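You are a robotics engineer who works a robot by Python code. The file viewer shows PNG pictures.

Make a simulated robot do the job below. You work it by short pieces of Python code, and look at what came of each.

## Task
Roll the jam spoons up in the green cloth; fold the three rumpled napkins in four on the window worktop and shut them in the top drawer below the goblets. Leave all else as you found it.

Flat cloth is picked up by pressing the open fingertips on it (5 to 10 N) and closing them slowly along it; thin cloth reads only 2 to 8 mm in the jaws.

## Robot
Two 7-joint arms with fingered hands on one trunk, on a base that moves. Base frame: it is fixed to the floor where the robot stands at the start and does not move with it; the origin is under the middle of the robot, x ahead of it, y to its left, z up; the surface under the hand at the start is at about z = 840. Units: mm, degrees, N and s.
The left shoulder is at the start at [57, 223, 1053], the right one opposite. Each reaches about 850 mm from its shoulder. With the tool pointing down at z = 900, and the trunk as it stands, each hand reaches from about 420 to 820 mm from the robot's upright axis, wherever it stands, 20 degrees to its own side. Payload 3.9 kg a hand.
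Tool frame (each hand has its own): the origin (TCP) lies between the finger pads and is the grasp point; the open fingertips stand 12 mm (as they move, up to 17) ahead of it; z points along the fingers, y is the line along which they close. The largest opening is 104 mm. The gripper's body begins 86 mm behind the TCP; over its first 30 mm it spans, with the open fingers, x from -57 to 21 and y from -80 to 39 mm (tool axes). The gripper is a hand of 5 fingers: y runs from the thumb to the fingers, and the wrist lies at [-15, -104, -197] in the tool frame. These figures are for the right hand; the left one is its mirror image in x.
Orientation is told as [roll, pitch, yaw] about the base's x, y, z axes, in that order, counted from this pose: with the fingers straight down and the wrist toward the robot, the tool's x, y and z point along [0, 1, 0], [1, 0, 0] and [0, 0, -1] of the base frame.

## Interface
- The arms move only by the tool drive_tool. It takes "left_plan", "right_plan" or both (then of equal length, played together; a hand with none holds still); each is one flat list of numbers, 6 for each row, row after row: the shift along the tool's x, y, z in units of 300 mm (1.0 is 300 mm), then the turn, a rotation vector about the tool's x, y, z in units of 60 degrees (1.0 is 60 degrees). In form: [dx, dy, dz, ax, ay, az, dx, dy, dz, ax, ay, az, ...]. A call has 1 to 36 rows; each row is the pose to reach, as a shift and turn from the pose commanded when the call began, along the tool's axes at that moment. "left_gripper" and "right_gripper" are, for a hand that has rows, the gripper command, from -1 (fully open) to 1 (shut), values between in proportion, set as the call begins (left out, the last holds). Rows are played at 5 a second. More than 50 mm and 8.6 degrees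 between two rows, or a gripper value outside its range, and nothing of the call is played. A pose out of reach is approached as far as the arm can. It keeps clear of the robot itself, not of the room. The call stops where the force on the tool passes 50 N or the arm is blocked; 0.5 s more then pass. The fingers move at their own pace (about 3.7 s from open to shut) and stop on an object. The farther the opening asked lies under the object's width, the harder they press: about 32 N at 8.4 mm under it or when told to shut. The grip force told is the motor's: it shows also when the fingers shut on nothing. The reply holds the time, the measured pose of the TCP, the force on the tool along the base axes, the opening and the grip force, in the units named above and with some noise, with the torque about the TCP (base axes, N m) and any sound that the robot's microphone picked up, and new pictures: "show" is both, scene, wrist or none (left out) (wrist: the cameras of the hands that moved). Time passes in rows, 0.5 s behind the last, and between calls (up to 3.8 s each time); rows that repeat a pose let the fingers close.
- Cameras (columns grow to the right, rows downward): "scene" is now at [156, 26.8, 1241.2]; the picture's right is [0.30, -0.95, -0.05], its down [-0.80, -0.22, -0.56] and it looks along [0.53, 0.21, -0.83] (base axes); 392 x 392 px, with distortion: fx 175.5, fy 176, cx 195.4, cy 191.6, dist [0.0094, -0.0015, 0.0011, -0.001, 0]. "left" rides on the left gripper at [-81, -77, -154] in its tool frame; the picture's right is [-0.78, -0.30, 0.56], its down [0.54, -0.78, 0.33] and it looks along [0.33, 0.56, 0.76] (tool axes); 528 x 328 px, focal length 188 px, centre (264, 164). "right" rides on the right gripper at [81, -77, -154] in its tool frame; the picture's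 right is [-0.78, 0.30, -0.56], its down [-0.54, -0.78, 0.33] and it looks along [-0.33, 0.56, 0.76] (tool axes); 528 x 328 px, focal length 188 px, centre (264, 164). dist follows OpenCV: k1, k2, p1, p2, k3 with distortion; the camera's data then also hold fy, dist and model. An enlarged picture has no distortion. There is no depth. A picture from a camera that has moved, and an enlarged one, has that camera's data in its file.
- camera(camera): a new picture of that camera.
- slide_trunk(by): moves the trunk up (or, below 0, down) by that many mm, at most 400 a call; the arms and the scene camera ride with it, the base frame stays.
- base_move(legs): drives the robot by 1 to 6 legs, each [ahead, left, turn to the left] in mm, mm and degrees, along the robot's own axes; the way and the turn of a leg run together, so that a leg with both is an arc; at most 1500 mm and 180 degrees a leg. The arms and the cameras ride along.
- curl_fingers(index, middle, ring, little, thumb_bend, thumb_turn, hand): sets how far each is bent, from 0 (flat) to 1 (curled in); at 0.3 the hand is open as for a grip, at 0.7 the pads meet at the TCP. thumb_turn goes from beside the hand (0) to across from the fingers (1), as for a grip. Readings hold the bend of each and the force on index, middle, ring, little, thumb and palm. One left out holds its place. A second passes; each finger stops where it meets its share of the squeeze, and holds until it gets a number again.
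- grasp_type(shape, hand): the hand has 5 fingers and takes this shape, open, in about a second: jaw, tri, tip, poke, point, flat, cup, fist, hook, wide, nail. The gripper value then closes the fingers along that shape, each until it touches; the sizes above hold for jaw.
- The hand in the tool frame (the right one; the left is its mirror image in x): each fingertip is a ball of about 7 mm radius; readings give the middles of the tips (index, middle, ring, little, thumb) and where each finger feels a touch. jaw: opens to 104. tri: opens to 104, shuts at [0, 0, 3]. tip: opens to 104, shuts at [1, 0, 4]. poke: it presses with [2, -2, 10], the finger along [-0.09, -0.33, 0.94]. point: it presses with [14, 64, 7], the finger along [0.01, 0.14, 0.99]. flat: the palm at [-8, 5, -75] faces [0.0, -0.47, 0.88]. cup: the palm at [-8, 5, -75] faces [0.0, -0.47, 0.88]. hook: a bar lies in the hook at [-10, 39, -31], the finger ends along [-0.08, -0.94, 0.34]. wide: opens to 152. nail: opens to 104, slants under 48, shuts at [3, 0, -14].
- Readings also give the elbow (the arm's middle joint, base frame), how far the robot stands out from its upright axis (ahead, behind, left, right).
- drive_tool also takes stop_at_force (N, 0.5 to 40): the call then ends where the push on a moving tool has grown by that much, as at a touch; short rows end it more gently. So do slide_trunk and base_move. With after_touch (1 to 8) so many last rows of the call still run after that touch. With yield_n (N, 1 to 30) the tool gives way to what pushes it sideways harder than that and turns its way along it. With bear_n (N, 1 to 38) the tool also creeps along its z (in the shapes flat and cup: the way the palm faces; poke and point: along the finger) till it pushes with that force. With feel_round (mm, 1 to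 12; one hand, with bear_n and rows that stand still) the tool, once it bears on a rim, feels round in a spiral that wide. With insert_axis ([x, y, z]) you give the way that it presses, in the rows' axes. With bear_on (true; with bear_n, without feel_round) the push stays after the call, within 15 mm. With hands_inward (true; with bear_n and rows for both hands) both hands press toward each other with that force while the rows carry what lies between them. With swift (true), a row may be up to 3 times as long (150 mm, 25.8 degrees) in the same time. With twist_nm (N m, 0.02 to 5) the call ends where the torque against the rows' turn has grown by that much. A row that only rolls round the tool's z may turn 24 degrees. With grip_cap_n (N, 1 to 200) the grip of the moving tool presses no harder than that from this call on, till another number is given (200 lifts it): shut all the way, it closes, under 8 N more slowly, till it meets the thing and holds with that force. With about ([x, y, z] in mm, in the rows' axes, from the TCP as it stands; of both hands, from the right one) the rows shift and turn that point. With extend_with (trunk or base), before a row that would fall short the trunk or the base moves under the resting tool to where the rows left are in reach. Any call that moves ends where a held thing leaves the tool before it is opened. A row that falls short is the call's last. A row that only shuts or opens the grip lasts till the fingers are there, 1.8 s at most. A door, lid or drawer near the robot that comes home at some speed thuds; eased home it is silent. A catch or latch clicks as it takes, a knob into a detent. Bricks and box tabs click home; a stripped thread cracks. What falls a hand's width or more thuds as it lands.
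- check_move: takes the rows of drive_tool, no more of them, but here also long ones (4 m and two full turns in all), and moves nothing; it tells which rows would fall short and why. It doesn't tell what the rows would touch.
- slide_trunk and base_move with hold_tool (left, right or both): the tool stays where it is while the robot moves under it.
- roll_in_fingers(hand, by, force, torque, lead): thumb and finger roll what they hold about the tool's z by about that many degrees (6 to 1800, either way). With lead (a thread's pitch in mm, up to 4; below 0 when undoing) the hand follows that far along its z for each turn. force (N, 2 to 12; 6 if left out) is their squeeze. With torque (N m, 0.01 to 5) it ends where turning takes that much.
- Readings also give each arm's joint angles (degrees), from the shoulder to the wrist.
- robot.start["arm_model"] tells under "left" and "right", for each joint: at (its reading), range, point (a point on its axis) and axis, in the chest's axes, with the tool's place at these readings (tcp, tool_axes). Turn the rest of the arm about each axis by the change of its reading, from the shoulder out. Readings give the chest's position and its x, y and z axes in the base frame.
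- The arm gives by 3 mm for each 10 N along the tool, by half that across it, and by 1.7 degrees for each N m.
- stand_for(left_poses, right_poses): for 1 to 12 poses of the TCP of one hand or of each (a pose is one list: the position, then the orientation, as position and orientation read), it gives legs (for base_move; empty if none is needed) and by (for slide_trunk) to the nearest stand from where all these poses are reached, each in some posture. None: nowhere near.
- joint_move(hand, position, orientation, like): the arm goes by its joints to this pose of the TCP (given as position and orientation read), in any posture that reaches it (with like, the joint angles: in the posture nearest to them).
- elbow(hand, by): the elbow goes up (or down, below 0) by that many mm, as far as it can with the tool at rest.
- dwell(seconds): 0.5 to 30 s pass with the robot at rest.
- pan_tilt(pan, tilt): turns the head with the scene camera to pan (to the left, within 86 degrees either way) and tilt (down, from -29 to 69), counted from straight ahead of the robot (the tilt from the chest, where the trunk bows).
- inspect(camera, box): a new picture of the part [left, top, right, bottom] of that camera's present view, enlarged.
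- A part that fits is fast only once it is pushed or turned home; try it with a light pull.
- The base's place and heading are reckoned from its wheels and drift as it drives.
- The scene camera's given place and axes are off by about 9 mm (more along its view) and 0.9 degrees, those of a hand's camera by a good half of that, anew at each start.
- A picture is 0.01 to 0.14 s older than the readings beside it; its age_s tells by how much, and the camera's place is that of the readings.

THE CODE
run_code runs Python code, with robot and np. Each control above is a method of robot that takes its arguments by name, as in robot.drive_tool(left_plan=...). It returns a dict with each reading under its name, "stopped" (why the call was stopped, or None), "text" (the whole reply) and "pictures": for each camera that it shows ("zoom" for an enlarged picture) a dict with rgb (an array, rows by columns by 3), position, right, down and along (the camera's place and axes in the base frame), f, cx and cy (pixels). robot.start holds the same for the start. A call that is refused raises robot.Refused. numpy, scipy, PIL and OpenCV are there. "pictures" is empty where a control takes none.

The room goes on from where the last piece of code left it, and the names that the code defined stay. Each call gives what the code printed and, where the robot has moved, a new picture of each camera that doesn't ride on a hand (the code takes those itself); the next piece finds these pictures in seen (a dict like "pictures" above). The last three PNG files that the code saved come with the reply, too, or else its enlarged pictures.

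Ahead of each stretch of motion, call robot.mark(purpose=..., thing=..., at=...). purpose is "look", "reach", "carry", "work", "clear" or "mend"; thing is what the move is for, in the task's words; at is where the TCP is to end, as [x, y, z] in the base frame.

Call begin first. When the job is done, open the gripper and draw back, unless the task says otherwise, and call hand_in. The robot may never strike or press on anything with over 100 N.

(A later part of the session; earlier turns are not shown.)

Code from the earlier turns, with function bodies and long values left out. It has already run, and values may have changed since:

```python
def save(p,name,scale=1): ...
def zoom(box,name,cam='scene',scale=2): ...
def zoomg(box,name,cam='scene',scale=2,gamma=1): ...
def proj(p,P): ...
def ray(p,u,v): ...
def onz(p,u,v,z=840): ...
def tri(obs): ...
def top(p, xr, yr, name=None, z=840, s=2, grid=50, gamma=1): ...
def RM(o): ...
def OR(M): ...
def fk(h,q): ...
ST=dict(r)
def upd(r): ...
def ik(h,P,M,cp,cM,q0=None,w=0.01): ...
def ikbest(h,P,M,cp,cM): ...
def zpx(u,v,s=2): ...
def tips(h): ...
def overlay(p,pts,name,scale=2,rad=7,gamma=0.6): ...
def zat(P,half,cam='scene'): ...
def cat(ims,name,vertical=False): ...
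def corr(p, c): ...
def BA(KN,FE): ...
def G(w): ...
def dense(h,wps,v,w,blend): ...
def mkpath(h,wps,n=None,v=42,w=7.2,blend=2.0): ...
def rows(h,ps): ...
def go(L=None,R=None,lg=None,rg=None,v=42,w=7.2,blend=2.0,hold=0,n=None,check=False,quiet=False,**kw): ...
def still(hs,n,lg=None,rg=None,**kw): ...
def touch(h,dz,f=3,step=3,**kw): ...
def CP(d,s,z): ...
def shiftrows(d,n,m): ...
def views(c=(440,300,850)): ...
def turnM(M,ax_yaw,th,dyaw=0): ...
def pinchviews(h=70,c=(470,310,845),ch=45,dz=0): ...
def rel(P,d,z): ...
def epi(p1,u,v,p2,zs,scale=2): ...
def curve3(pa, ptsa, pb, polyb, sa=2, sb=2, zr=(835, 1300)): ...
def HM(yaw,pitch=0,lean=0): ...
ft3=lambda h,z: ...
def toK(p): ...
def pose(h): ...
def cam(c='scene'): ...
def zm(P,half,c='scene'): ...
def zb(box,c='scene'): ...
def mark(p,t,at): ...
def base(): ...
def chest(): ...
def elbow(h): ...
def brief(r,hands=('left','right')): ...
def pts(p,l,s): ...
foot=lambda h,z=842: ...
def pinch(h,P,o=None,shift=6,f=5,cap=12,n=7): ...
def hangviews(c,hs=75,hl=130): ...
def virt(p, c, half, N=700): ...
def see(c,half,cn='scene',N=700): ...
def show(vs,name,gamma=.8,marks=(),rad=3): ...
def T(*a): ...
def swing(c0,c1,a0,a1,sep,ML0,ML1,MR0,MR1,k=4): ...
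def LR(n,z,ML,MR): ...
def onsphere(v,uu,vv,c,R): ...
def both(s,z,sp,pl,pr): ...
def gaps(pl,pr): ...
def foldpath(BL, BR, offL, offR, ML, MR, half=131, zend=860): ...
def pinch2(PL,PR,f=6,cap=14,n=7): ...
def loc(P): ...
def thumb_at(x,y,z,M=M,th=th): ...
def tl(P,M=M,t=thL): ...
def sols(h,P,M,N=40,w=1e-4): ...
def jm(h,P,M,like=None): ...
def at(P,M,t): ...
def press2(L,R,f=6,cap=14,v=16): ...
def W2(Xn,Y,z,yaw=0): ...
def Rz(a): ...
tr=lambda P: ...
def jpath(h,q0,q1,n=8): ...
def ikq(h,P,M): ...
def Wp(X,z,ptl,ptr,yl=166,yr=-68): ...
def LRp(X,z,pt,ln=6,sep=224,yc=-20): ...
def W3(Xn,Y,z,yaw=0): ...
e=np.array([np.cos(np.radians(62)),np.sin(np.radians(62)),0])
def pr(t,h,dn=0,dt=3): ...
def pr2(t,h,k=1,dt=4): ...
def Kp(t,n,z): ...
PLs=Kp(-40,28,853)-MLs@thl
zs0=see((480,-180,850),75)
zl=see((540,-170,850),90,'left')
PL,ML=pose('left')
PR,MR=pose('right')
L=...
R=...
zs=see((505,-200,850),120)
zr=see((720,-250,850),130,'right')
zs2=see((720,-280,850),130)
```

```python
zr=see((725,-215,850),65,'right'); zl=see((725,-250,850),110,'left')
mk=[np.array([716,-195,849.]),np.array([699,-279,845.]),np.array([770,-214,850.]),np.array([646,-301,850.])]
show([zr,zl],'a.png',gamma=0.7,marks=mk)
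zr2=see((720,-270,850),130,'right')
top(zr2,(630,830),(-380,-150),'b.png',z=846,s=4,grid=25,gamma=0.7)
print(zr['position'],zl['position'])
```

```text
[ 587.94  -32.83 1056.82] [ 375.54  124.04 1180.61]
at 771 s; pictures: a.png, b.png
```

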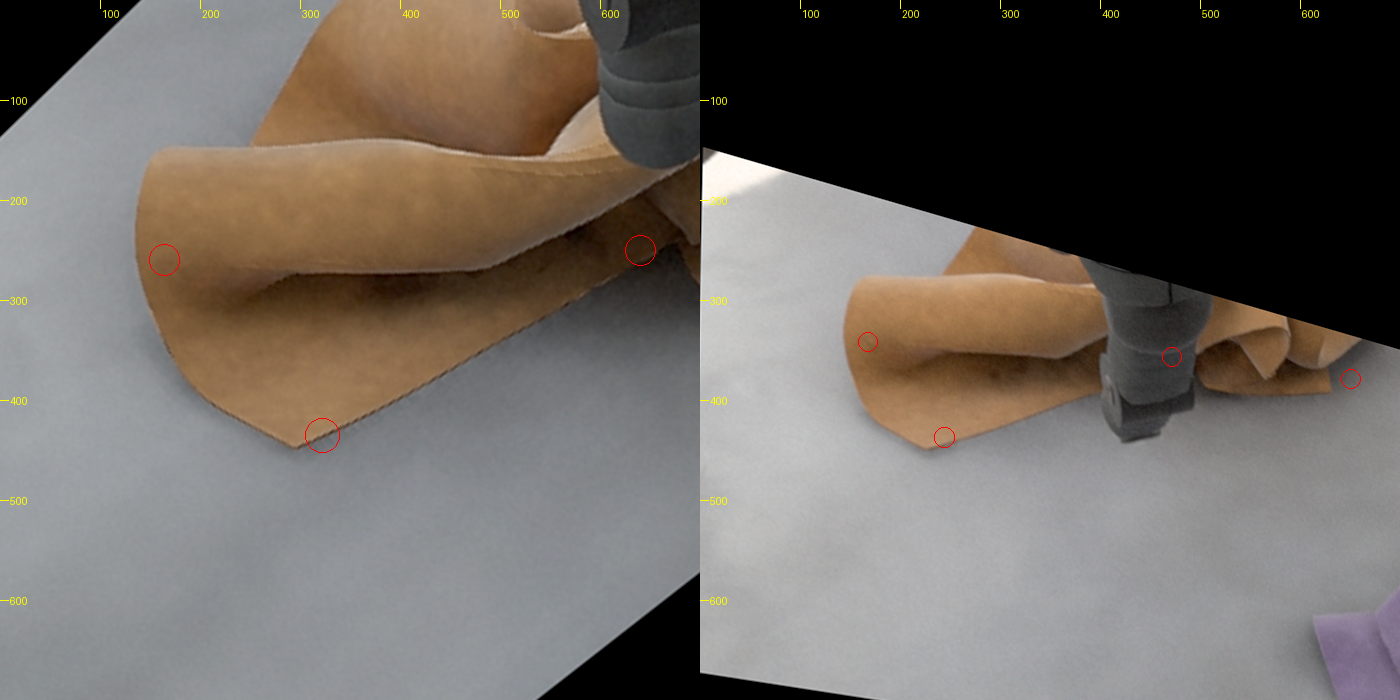

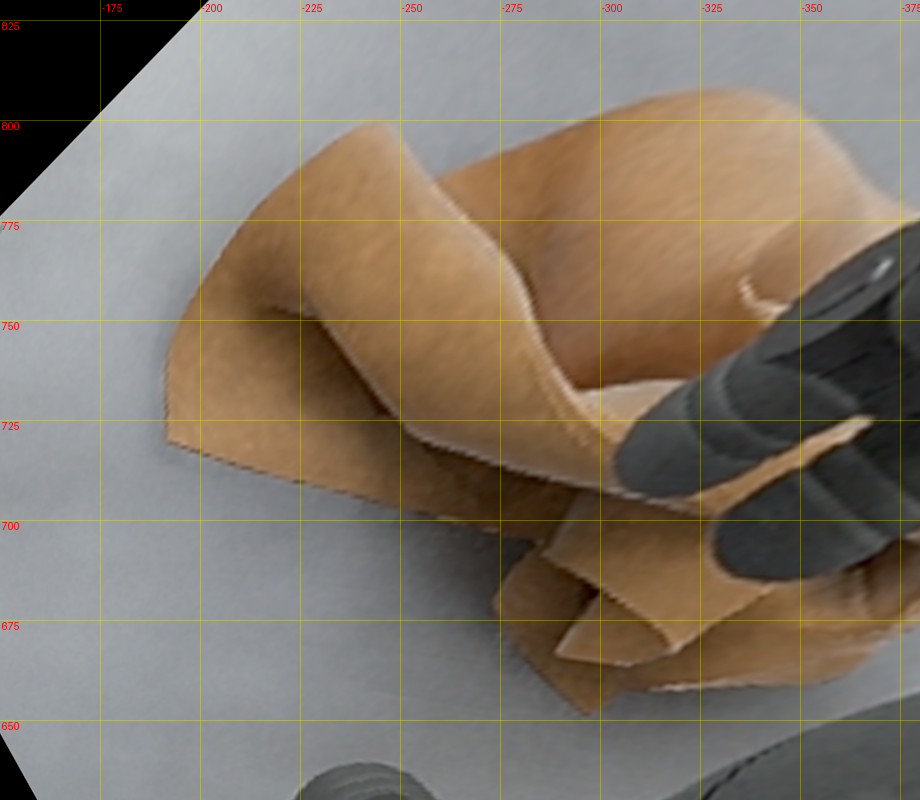

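```python
MO=HM(-38,-5,2)
PO=np.array([721,-196,854.])
R=[(PO+[-14,10,42],HM(-38,-9,1)),(PO+[-3,2,22],MO)]
c=go(R=R+[(PO,MO)],check=True)
camp=PO+MO@np.array([81,-77,-154.]); print(camp, np.hypot(camp[0]-793,camp[1]+127))
```

```text
6 rows; every row is in reach
right fingertips at the last pose, as now bent (base frame): [[94.0, 769.0, 852.0], [110.0, 761.0, 852.0], [106.0, 718.0, 907.0], [116.0, 711.0, 913.0], [74.0, 716.0, 848.0]]
[ 696.32  -80.81 1003.43] 107.14834126195706
at 771 s; pictures: scene
```

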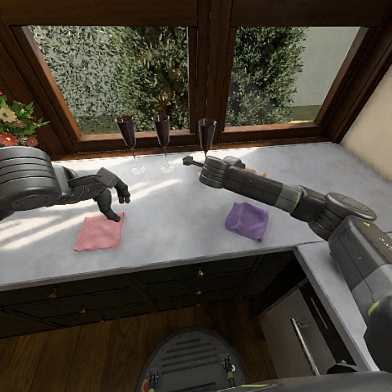

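```python
rc=cam('right'); sc=cam('scene')
zg=see((793,-127,900),150,'right')
show([zg],'b.png',marks=[np.array([793,-127,841.]),np.array([793,-127,950.])])
mark('reach','orange napkin',PO)
r=go(R=R,rg=G(27),v=35)
zr=see((722,-200,850),60,'right')
mk=[np.array([p[0],p[1],843]) for p in np.array(tips('right'))[[0,1,4]]+np.array([3,-2,0])]
print(np.round(tips('right'))[[0,1,4]])
show([zr],'a.png',marks=mk,gamma=0.7)
top(zr,(670,790),(-260,-150),'c.png',z=845,s=6,grid=10,gamma=0.7)
```

```text
t 773.0 stopped: None
  right [ 717.26 -193.96  875.6 ] [  1.9  -4.7 -38.2] F [ 0.1  -0.01  0.1 ] w 27.8 gf 0.1 gap 40.4 elbow [ 353. -301. 1050.]
[[ 737. -200.  874.]
 [ 727. -214.  873.]
 [ 702. -181.  871.]]
at 773 s; pictures: scene, b.png, a.png, c.png
```

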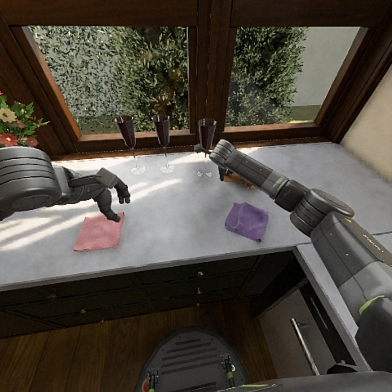

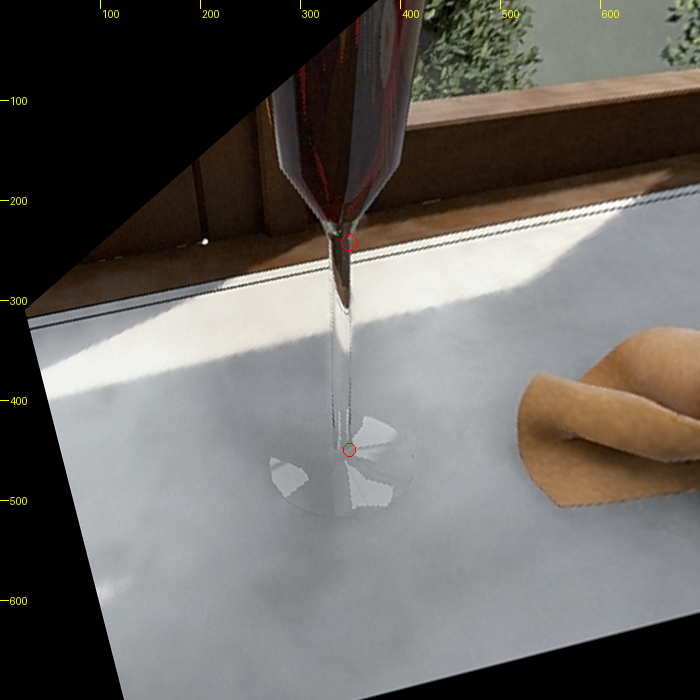

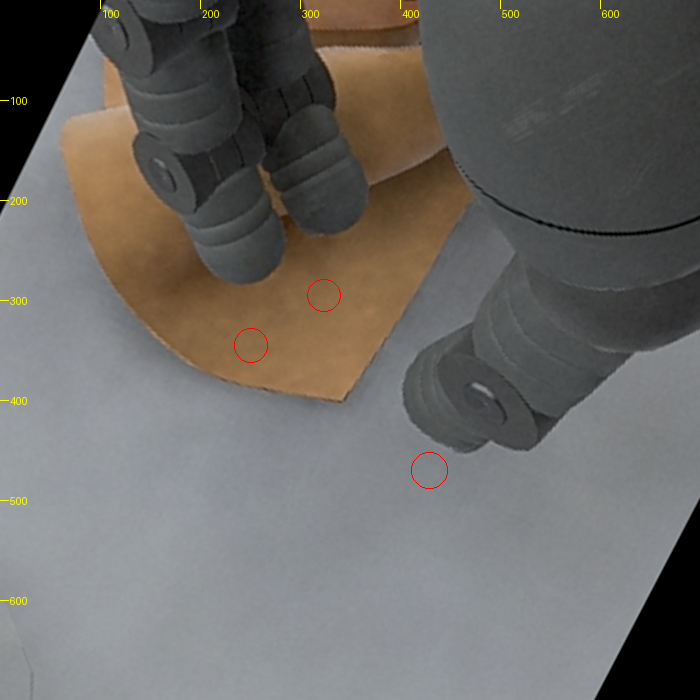

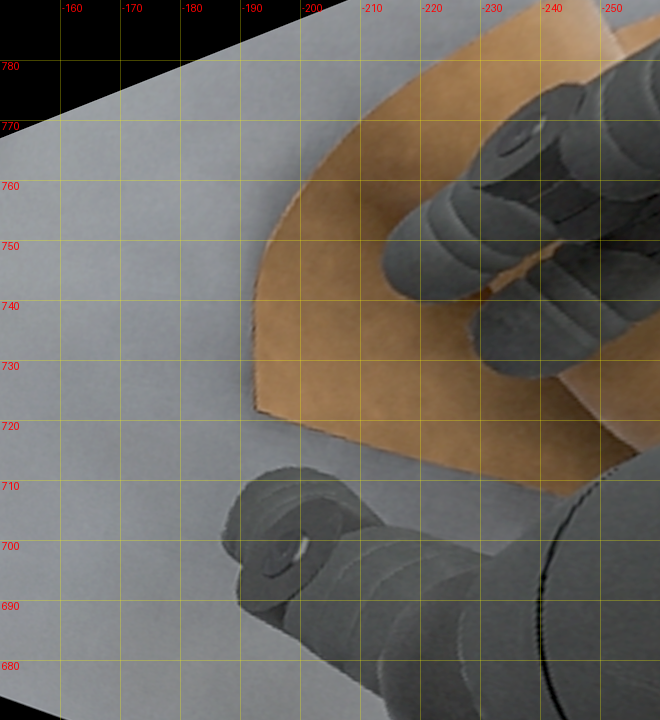

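```python
PO=np.array([722,-197.5,853.])
r=go(R=[(PO+[-3,2.3,8],MO),(PO,MO)],v=14,quiet=True)
r=still(['right'],3,bear_n=6)
zr=see((722,-197,848),45,'right')
print(np.round(tips('right'),1)[[0,1,4]])
show([zr],'a.png',marks=[np.array([722,-193,843.])],gamma=0.7)
```

```text
t 775.0 stopped: None
  right [ 722.27 -197.02  854.2 ] [  2.3  -5.1 -37.7] F [-0.95 -0.26  6.4 ] w 25.9 gf 0.0 gap 40.5 elbow [ 351. -297. 1041.]
  >> right_touch: [-, -, -, -, [2.0, -23.5, 12.4]]
[[ 742.5 -202.9  852.5]
 [ 732.5 -216.8  851.9]
 [ 706.7 -184.2  849.2]]
at 775 s; pictures: scene, a.png
```

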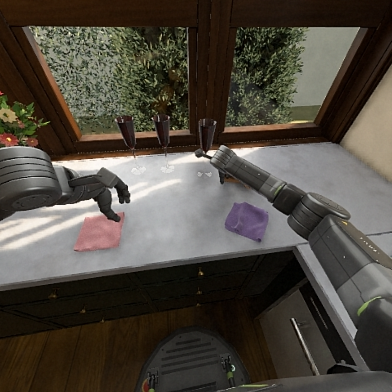

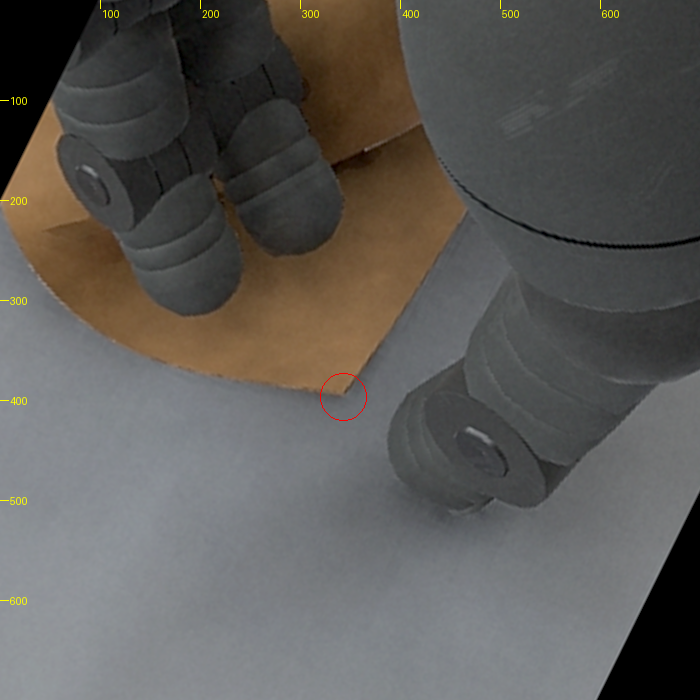

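```python
d1=np.array([np.cos(np.radians(-42)),np.sin(np.radians(-42)),0])
PR,MR=pose('right')
M1=HM(-38,8,2)
mark('work','orange napkin',PR-d1*50)
r=go(R=[(np.array([PR[0],PR[1],855.2]),M1)],n=2,quiet=True)
r=still(['right'],2,bear_n=3)
PR,MR=pose('right')
r=go(R=[(PR-d1*50,None)],n=7,bear_n=3)
zr=see((700,-180,848),70,'right')
print(np.round(tips('right'),1)[[0,1,4]])
show([zr],'a.png',gamma=0.7)
top(zr,(640,790),(-260,-120),'c.png',z=843,s=5,grid=10,gamma=0.7)
```

```text
t 776.8 stopped: None
  right [ 723.06 -197.14  855.1 ] [  1.7   7.9 -38.3] F [-0.27 -0.47  3.4 ] w 27.0 gf 0.0 gap 41.5 elbow [ 366. -275. 1059.]
t 778.5 stopped: None
  right [ 685.86 -164.96  855.2 ] [  1.6   8.  -38.3] F [ 0.17 -0.23  0.4 ] w 27.5 gf 0.1 gap 41.5 elbow [ 353. -292. 1041.]
[[ 706.7 -170.2  849.5]
 [ 696.2 -183.4  848.4]
 [ 669.9 -151.6  854.9]]
at 779 s; pictures: scene, a.png, c.png
```

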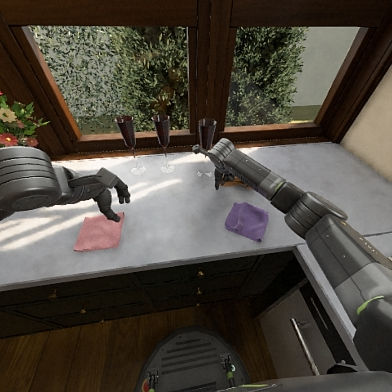

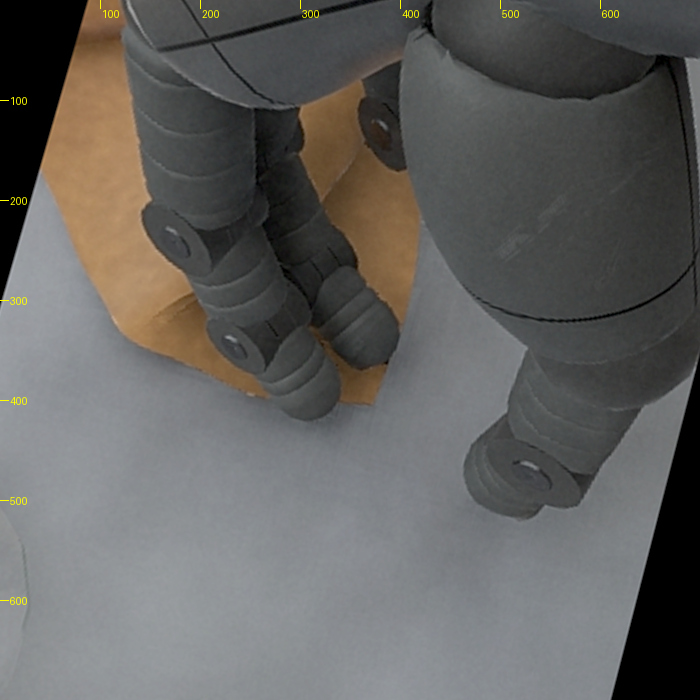

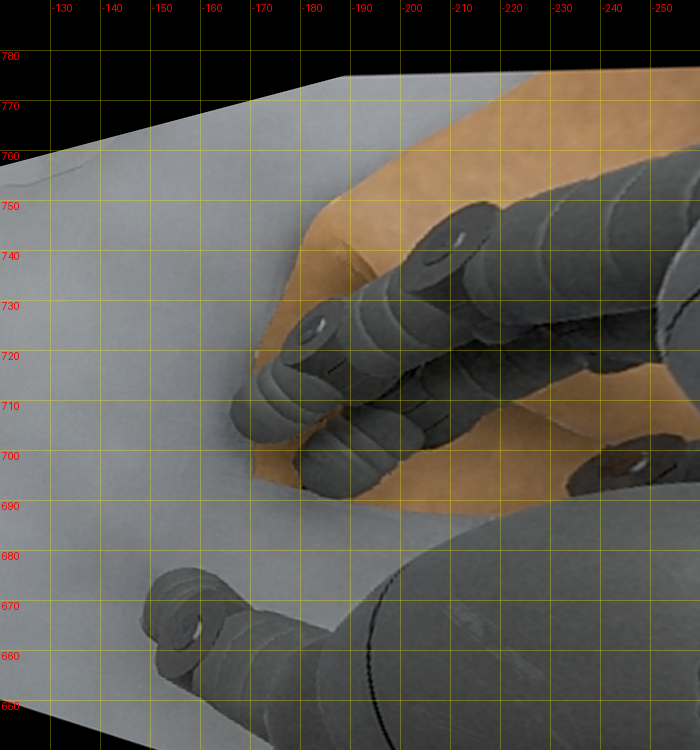

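```python
d2=np.array([np.cos(np.radians(-50)),np.sin(np.radians(-50)),0])
tipO=np.array([694,-171,854.])
MO=HM(-48,0,0); PO=tipO+d2*27
PR,MR=pose('right')
R=[(PR+[0,0,14],None),(PO+[0,0,22]-d2*3,MO)]
mark('reach','orange napkin',PO)
c=go(R=R+[(PO,MO)],check=True)
camp=PO+MO@np.array([81,-77,-154.]); print(camp, np.hypot(camp[0]-793,camp[1]+123))
```

```text
5 rows; every row is in reach
right fingertips at the last pose, as now bent (base frame): [[92.0, 753.0, 850.0], [104.0, 742.0, 850.0], [100.0, 710.0, 909.0], [108.0, 702.0, 916.0], [72.0, 715.0, 851.0]]
[ 720.03  -80.26 1008.  ] 84.56742603640801
at 779 s; pictures: scene
```

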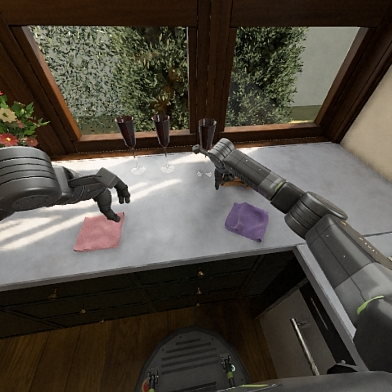

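```python
MO=HM(-37,0,0); d3=np.array([np.cos(np.radians(-37)),np.sin(np.radians(-37)),0])
PO=tipO+d2*7+d3*21
camp=PO+MO@np.array([81,-77,-154.]); print(PO,camp, np.hypot(camp[0]-793,camp[1]+123))
R=[(PR+[0,0,14],None),(PO+[0,0,22]-d2*3,MO)]
r=go(R=R,rg=G(28),v=25)
zr=see((712,-190,848),65,'right')
print(np.round(tips('right'),1)[[0,1,4]])
mk=[np.array([p[0],p[1],843]) for p in np.array(tips('right'))[[0,1,4]]+d2*3]
show([zr],'a.png',gamma=0.7,marks=mk)
top(zr,(660,790),(-260,-140),'c.png',z=843,s=5,grid=10,gamma=0.7)
```

```text
[ 715.27 -189.    854.  ] [ 702.52  -77.97 1008.  ] 101.06280975626743
t 779.8 stopped: None
  right [ 713.28 -186.7   876.3 ] [  0.1  -0.2 -36.8] F [ 0.08 -0.11  0.3 ] w 28.6 gf 0.1 gap 43.5 elbow [ 358. -290. 1052.]
[[ 734.7 -191.8  873.2]
 [ 725.9 -206.1  873.2]
 [ 695.2 -173.7  872.5]]
at 780 s; pictures: scene, a.png, c.png
```

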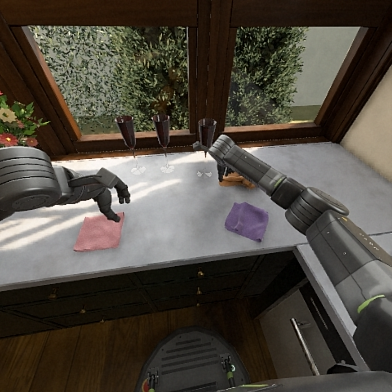

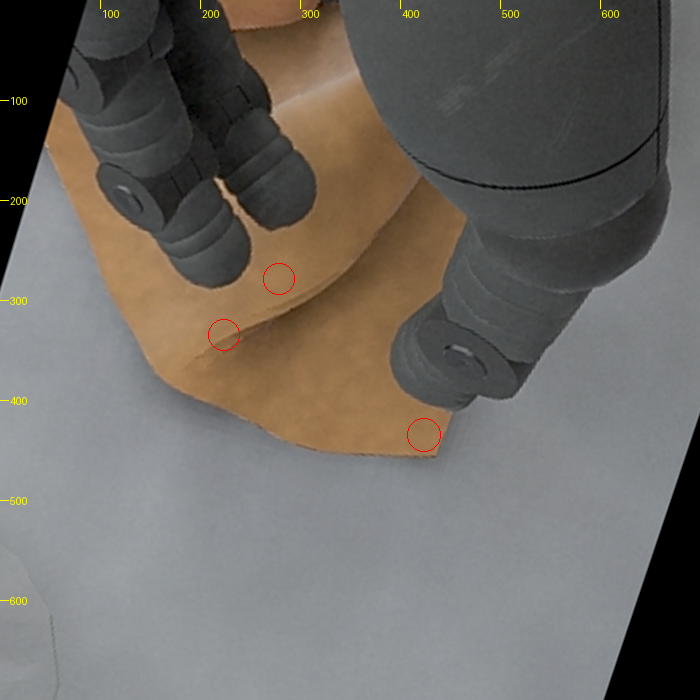

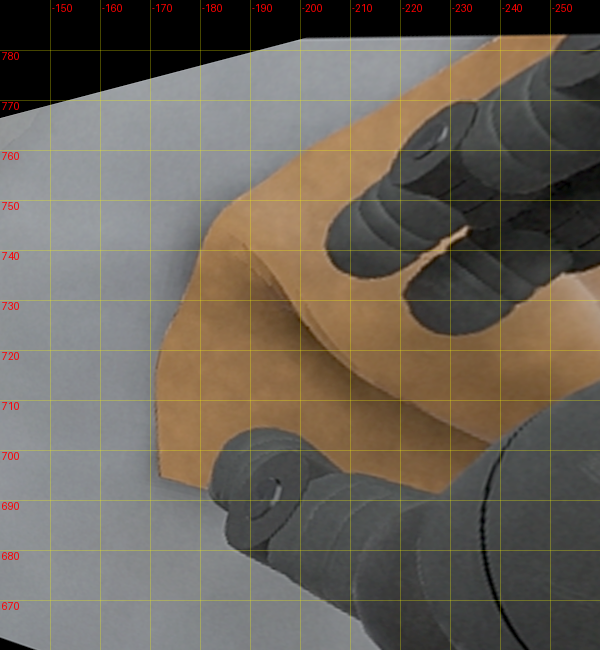

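```python
MO=HM(-32,-1,0); d3=np.array([np.cos(np.radians(-32)),np.sin(np.radians(-32)),0])
tipO=np.array([694.5,-171.5,854.])
PO=tipO+d2*6.5+d3*16
r=go(R=[(PO-d3*10+[0,0,14],MO),(PO-d3*9+[0,0,4],MO),(PO+[0,0,3.5],MO)],rg=G(18),v=9)
zr=see((708,-186,848),50,'right')
print(np.round(tips('right'),1)[[0,1,4]])
mk=[np.array([p[0],p[1],843]) for p in np.array(tips('right'))[[0,1,4]]]
show([zr],'a.png',gamma=0.7,marks=mk+[np.array([694.5,-171.5,843])])
```

```text
t 781.5 stopped: None
  right [ 712.4  -183.74  857.7 ] [  0.2  -0.7 -32.1] F [ 0.07 -0.21  0.2 ] w 16.5 gf 0.1 gap 34.8 elbow [ 351. -297. 1042.]
[[ 730.7 -185.9  853.6]
 [ 721.3 -199.9  853.5]
 [ 697.7 -175.   854.3]]
at 782 s; pictures: scene, a.png
```

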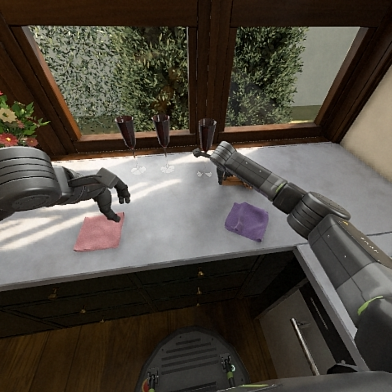

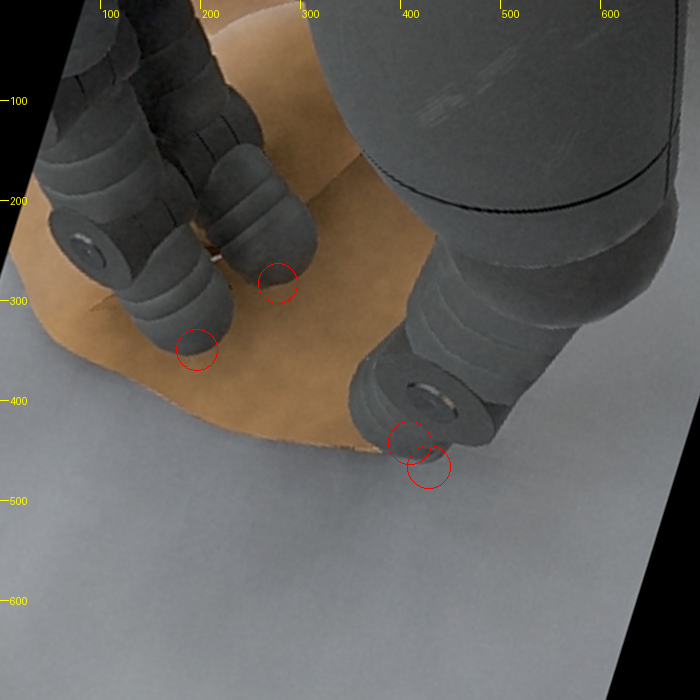

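```python
d4=np.array([np.cos(np.radians(-42)),np.sin(np.radians(-42)),0])
PR,MR=pose('right')
r=go(R=[(PR+d4*12+[0,0,0.5],None)],n=3,quiet=True)
zr0=see((715,-192,848),50,'right')
PR,MR=pose('right')
r=go(R=[(PR+[0,0,-3],None)],n=3,bear_n=6)
zr=see((715,-192,848),50,'right')
print(np.round(tips('right'),1)[[0,1,4]])
mk=[np.array([p[0],p[1],843]) for p in np.array(tips('right'))[[0,1,4]]]
show([zr0,zr],'a.png',gamma=0.7,marks=mk,rad=1.5)
```

```text
t 783.6 stopped: None
  right [ 721.2  -192.62  852.4 ] [  0.4  -0.9 -32.2] F [-0.95 -0.26  8.2 ] w 16.7 gf 0.1 gap 34.9 elbow [ 353. -293. 1042.]
  >> right_touch: [-, -, -, -, [3.5, -21.4, 11.8]]
[[ 739.5 -194.8  848.4]
 [ 730.1 -208.8  848.2]
 [ 706.3 -184.3  850. ]]
at 784 s; pictures: scene, a.png
```

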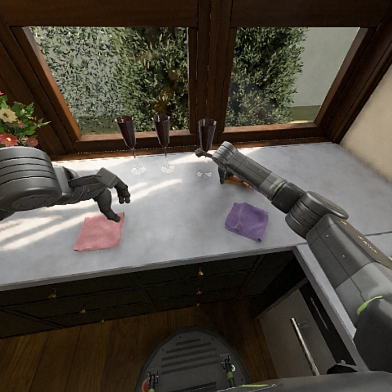

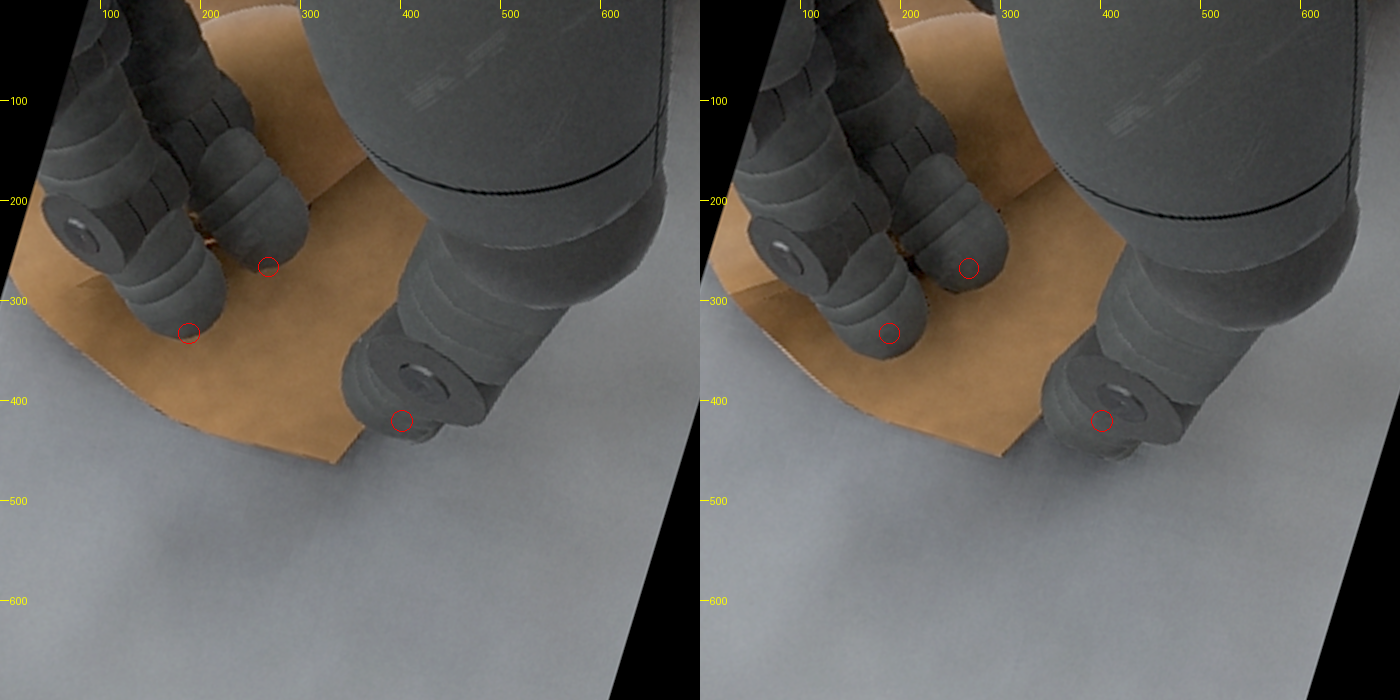

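```python
r=robot.drive_tool(right_plan=[0.]*36,right_gripper=1,bear_n=6,grip_cap_n=14); brief(r,('right',))
zr=see((718,-190,848),40,'right'); zl=see((718,-195,848),60,'left')
print(ST['right_fingertips'])
show([zr,zl],'a.png',gamma=0.7)
```

```text
t 786.4 stopped: None
  right [ 720.95 -192.28  852.1 ] [  0.3  -0.8 -32.1] F [-1.4   0.11  7.5 ] w 0.0 gf 13.7 gap 11.1 elbow [ 353. -292. 1042.]
[[9.5, 2.2, 4.2], [-6.6, 0.2, 3.1], [-24.5, -5.3, -64.7], [-36.7, -5.1, -70.7], [0.4, -3.9, 2.7]]
at 786 s; pictures: scene, a.png
```

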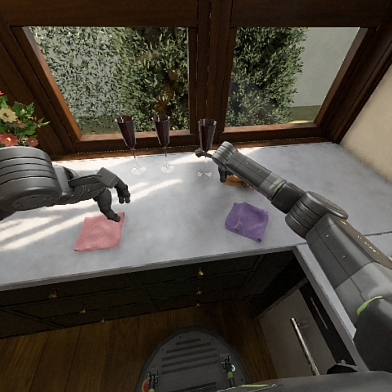

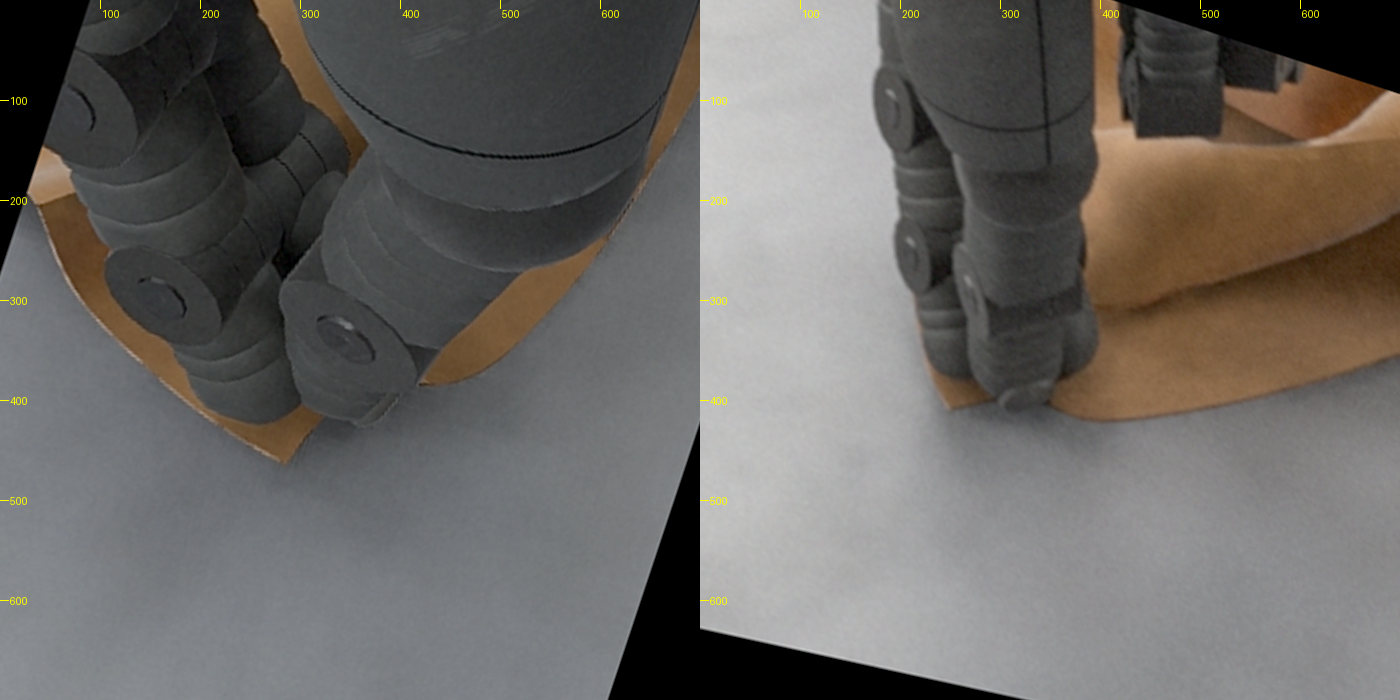

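```python
PR,MR=pose('right')
r=go(R=[(PR+[-2,2,22],None)],v=12)
zr=see((725,-195,850),60,'right'); zl=see((725,-200,850),70,'left')
show([zr,zl],'a.png',gamma=0.7)
top(zr,(670,800),(-270,-150),'c.png',z=844,s=5,grid=10,gamma=0.7)
```

```text
t 787.7 stopped: None
  right [ 718.59 -190.42  870.3 ] [  0.2  -0.7 -32.2] F [ 0.17 -0.23  0.2 ] w 0.0 gf 3.0 gap 11.8 elbow [ 355. -296. 1048.]
at 788 s; pictures: scene, a.png, c.png
```

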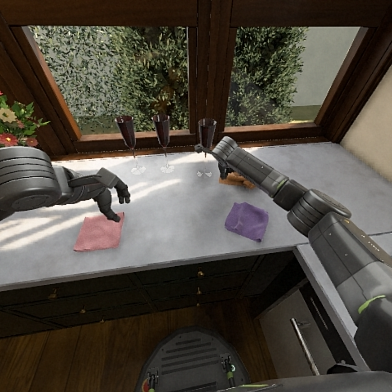

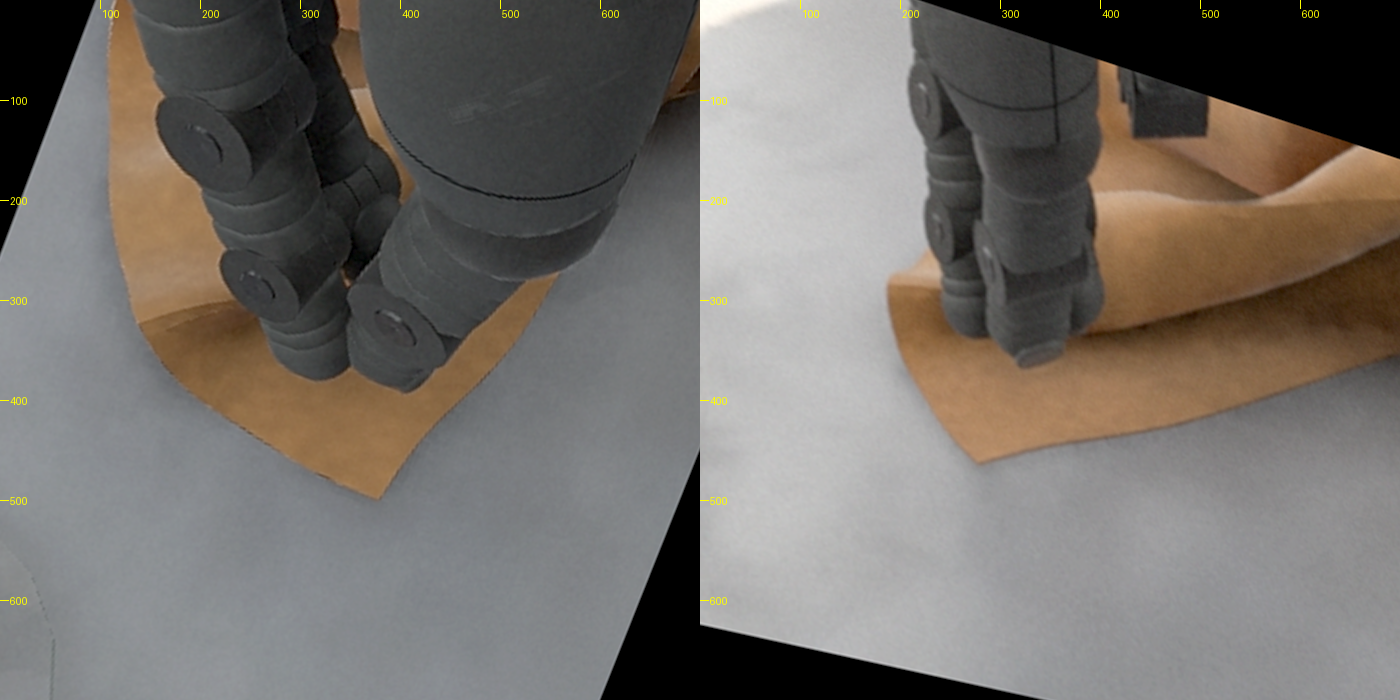

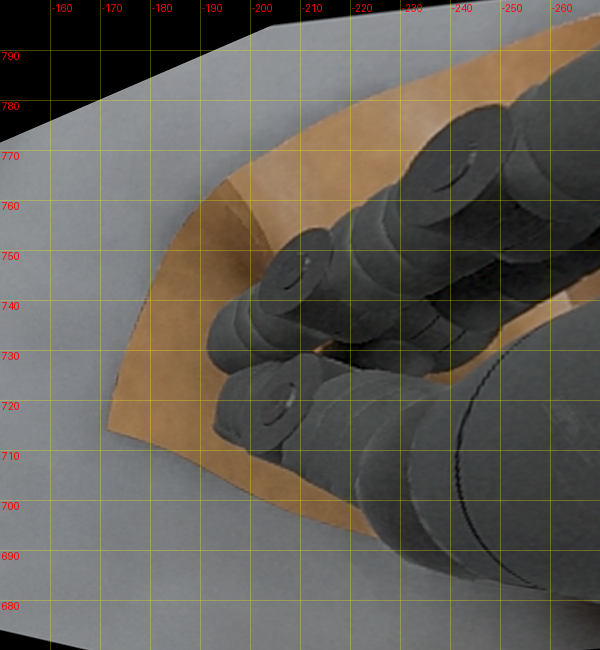

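```python
yw=-40; d3=np.array([np.cos(np.radians(yw)),np.sin(np.radians(yw)),0])
TH=np.array([719,-183.5,850.3])
Ma=HM(yw,-11,0); Mb=HM(yw,-4,0)
Pa=TH-Ma@np.array([0.4,-4.5,2.7])
Pb=TH-d3*34-Mb@np.array([0.8,-23.5,2.4])
print(Pa,Pb)
for P_,M_ in((Pa,Ma),(Pb,Mb)):
    camp=P_+M_@np.array([81,-77,-154.]); print(np.hypot(camp[0]-793,camp[1]+123))
mark('mend','orange napkin',Pb)
r=go(R=[(Pa+[0,0,8],Ma),(Pa,Ma)],v=10,quiet=True)
r=still(['right'],2,bear_n=4)
PR,MR=pose('right'); dz=PR[2]-Pa[2]; print(dz)
zr0=see((715,-190,848),55,'right')
r=go(R=[(Pb+[0,0,dz],Mb)],rg=G(32),n=7,bear_n=4)
zr=see((705,-180,848),55,'right')
print(np.round(tips('right'),1)[[0,1,4]])
show([zr0,zr],'a.png',gamma=0.7)
```

```text
[ 721.73 -186.31  853.81] [ 710.27 -177.22  854.33]
119.60946702025824
116.88529887835891
t 790.7 stopped: None
  right [ 722.29 -186.62  853.7 ] [ -0.2 -11.1 -39.7] F [-0.58  0.19  4.8 ] w 0.0 gf 13.9 gap 8.8 elbow [ 354. -279. 1032.]
-0.10903387450309765
t 792.9 stopped: None
  right [ 710.28 -177.56  853.2 ] [  0.3  -4.1 -40.3] F [ 0.9  -0.74  2.7 ] w 27.8 gf 0.0 gap 43.3 elbow [ 354. -280. 1033.]
[[ 733.2 -185.7  850.8]
 [ 721.6 -199.3  850.8]
 [ 695.2 -164.8  850.2]]
at 793 s; pictures: scene, a.png
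```

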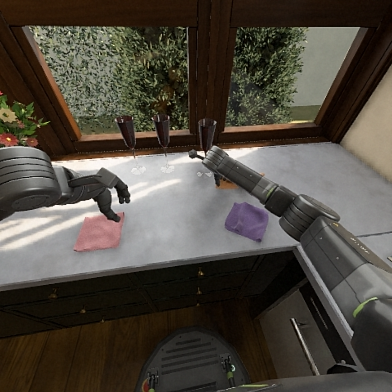

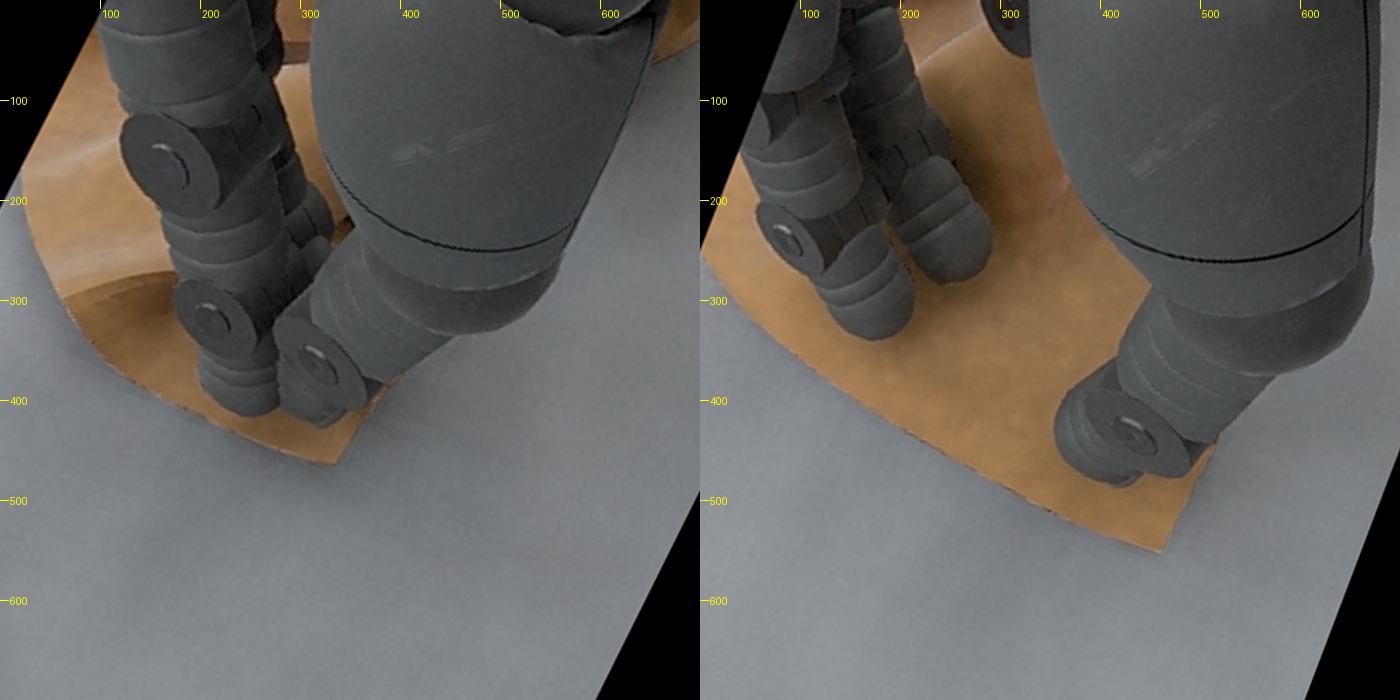

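```python
PR,MR=pose('right')
mark('reach','orange napkin',PR)
r=go(R=[(PR+[0,0,-0.8],HM(-40,-1,0))],n=3,bear_n=7)
r=robot.drive_tool(right_plan=[0.]*42,right_gripper=1,bear_n=7,grip_cap_n=14); brief(r,('right',))
zr=see((710,-178,848),50,'right'); zl=see((710,-180,848),70,'left')
print(ST['right_fingertips'])
show([zr,zl],'a.png',gamma=0.7)
```

```text
t 793.9 stopped: None
  right [ 711.12 -177.38  852.6 ] [ -0.2  -0.9 -39.7] F [ 1.1  -0.77  5.2 ] w 32.1 gf 0.1 gap 46.8 elbow [ 358. -275. 1037.]
  >> right_touch: [-, -, -, -, [2.6, -27.7, 12.0]]
t 797.3 stopped: None
  right [ 710.82 -176.63  852.2 ] [ -0.1  -1.  -39.7] F [-0.12  0.52  7.6 ] w 0.0 gf 14.3 gap 9.9 elbow [ 358. -274. 1037.]
  >> right_touch: [-, [-8.7, -1.6, 12.3], -, -, -]
[[7.8, -0.1, 3.3], [-13.4, 0.1, 3.7], [-24.6, -4.6, -64.7], [-36.7, -4.7, -70.8], [0.0, -6.1, 2.4]]
at 797 s; pictures: scene, a.png
```

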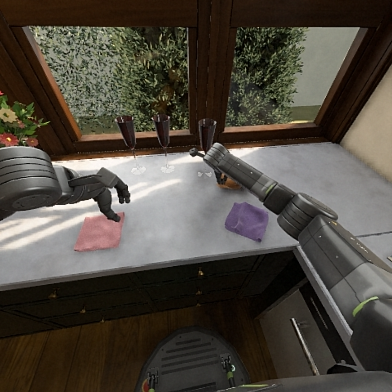

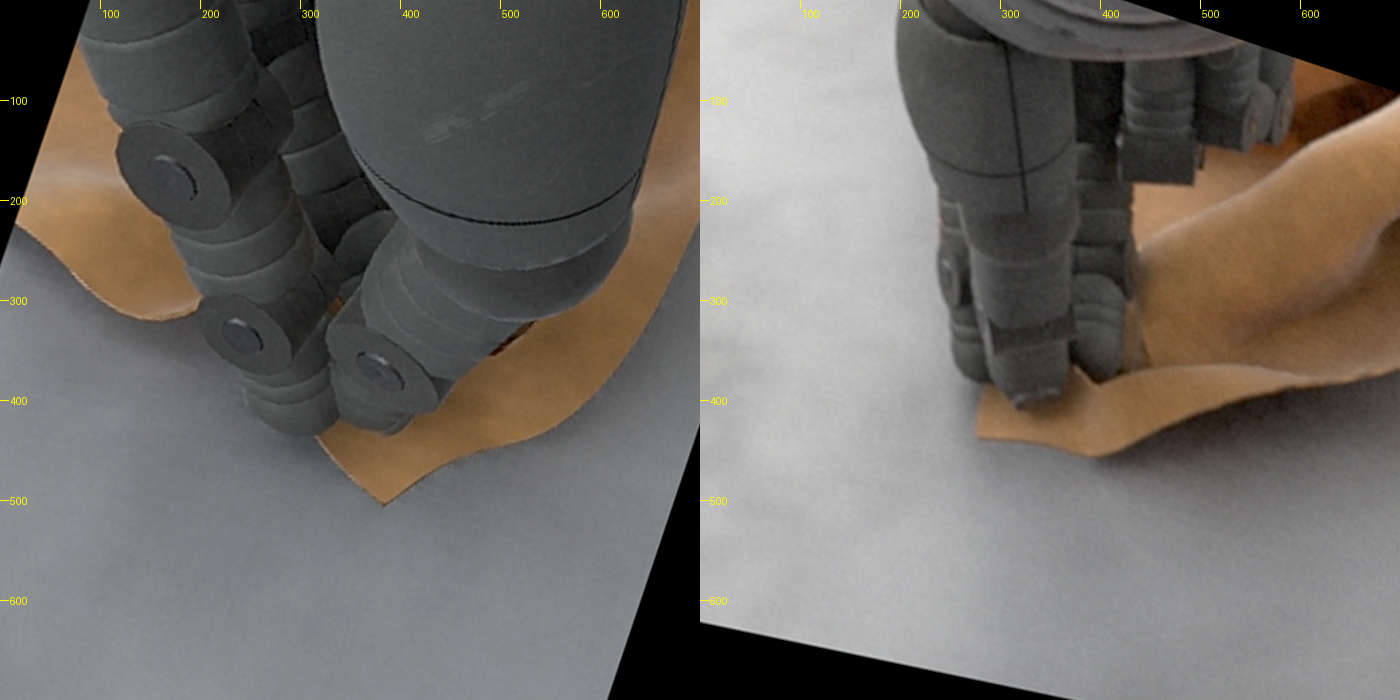

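```python
PR,MR=pose('right')
mark('carry','orange napkin',[520,-60,1150])
r=go(R=[(PR+[-2,0,15],None),(PR+[-15,-8,55],None)],v=15)
zr=see((700,-185,880),70,'right'); zl=see((700,-200,870),100,'left')
print(ST['right_fingertips'])
show([zr,zl],'a.png',gamma=0.7)
```

```text
t 798.9 stopped: None
  right [ 695.96 -185.56  903.3 ] [ -0.2  -0.9 -39.7] F [ 0.35 -0.36  0.  ] w 0.0 gf 13.8 gap 9.9 elbow [ 356. -296. 1050.]
[[7.8, -0.1, 3.3], [-13.4, 0.1, 3.7], [-24.9, -4.2, -66.0], [-36.7, -4.7, -70.8], [0.0, -6.1, 2.4]]
at 799 s; pictures: scene, a.png
```

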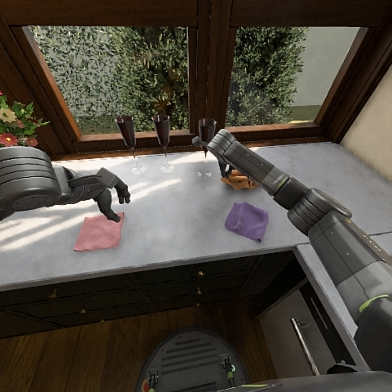

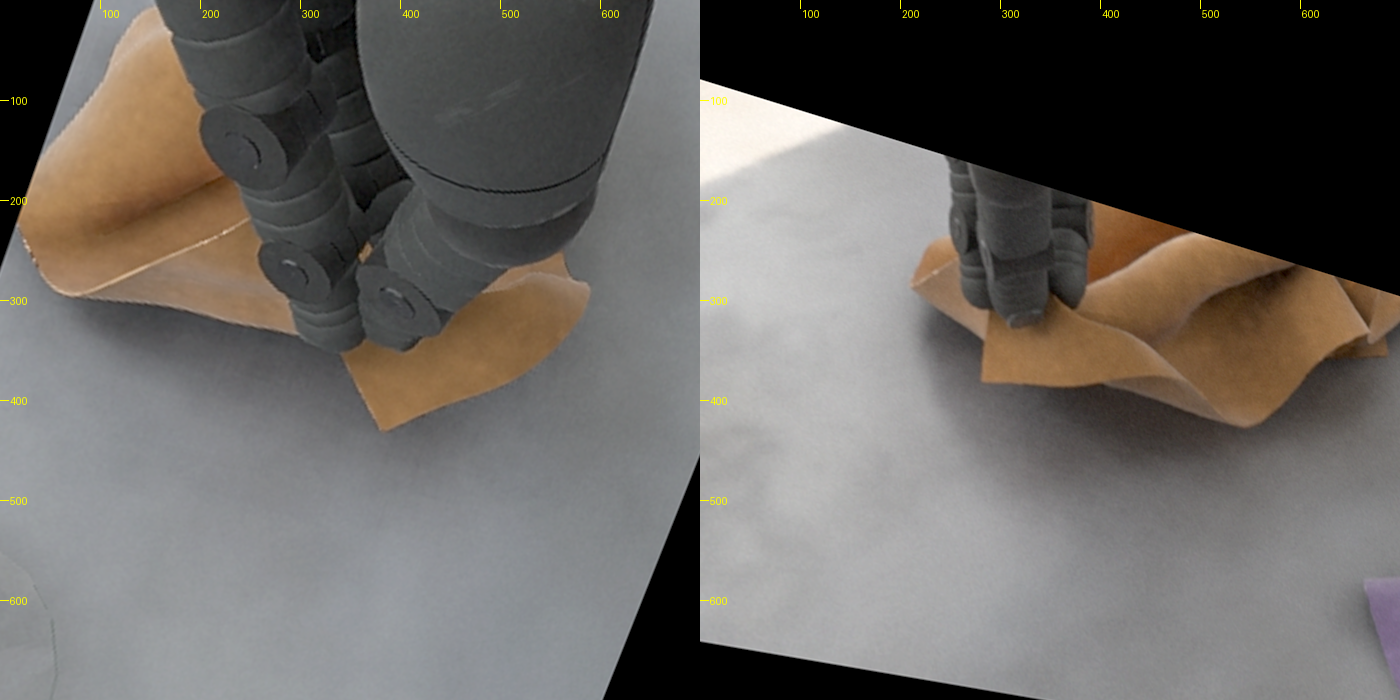

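```python
M1=HM(-40,-8,0); M2=HM(-40,-18,0)
R=[(np.array([680,-205,1020.]),M1),(np.array([660,-175,1160.]),M2),(np.array([610,-90,1175.]),M2),(np.array([560,-20,1150.]),M2)]
L=[(np.array([455,230,1020.]),HM(10,0,-20))]
c=go(L=L,R=R,check=True)
```

```text
13 rows; every row is in reach
left fingertips at the last pose, as now bent (base frame): [[-294.0, 447.0, 1019.0], [-310.0, 442.0, 1014.0], [-332.0, 397.0, 1063.0], [-344.0, 392.0, 1066.0], [-283.0, 388.0, 1017.0]]
right fingertips at the last pose, as now bent (base frame): [[-70.0, 561.0, 1147.0], [-51.0, 551.0, 1146.0], [-54.0, 523.0, 1211.0], [-46.0, 514.0, 1216.0], [-65.0, 553.0, 1145.0]]
at 799 s; pictures: scene
```

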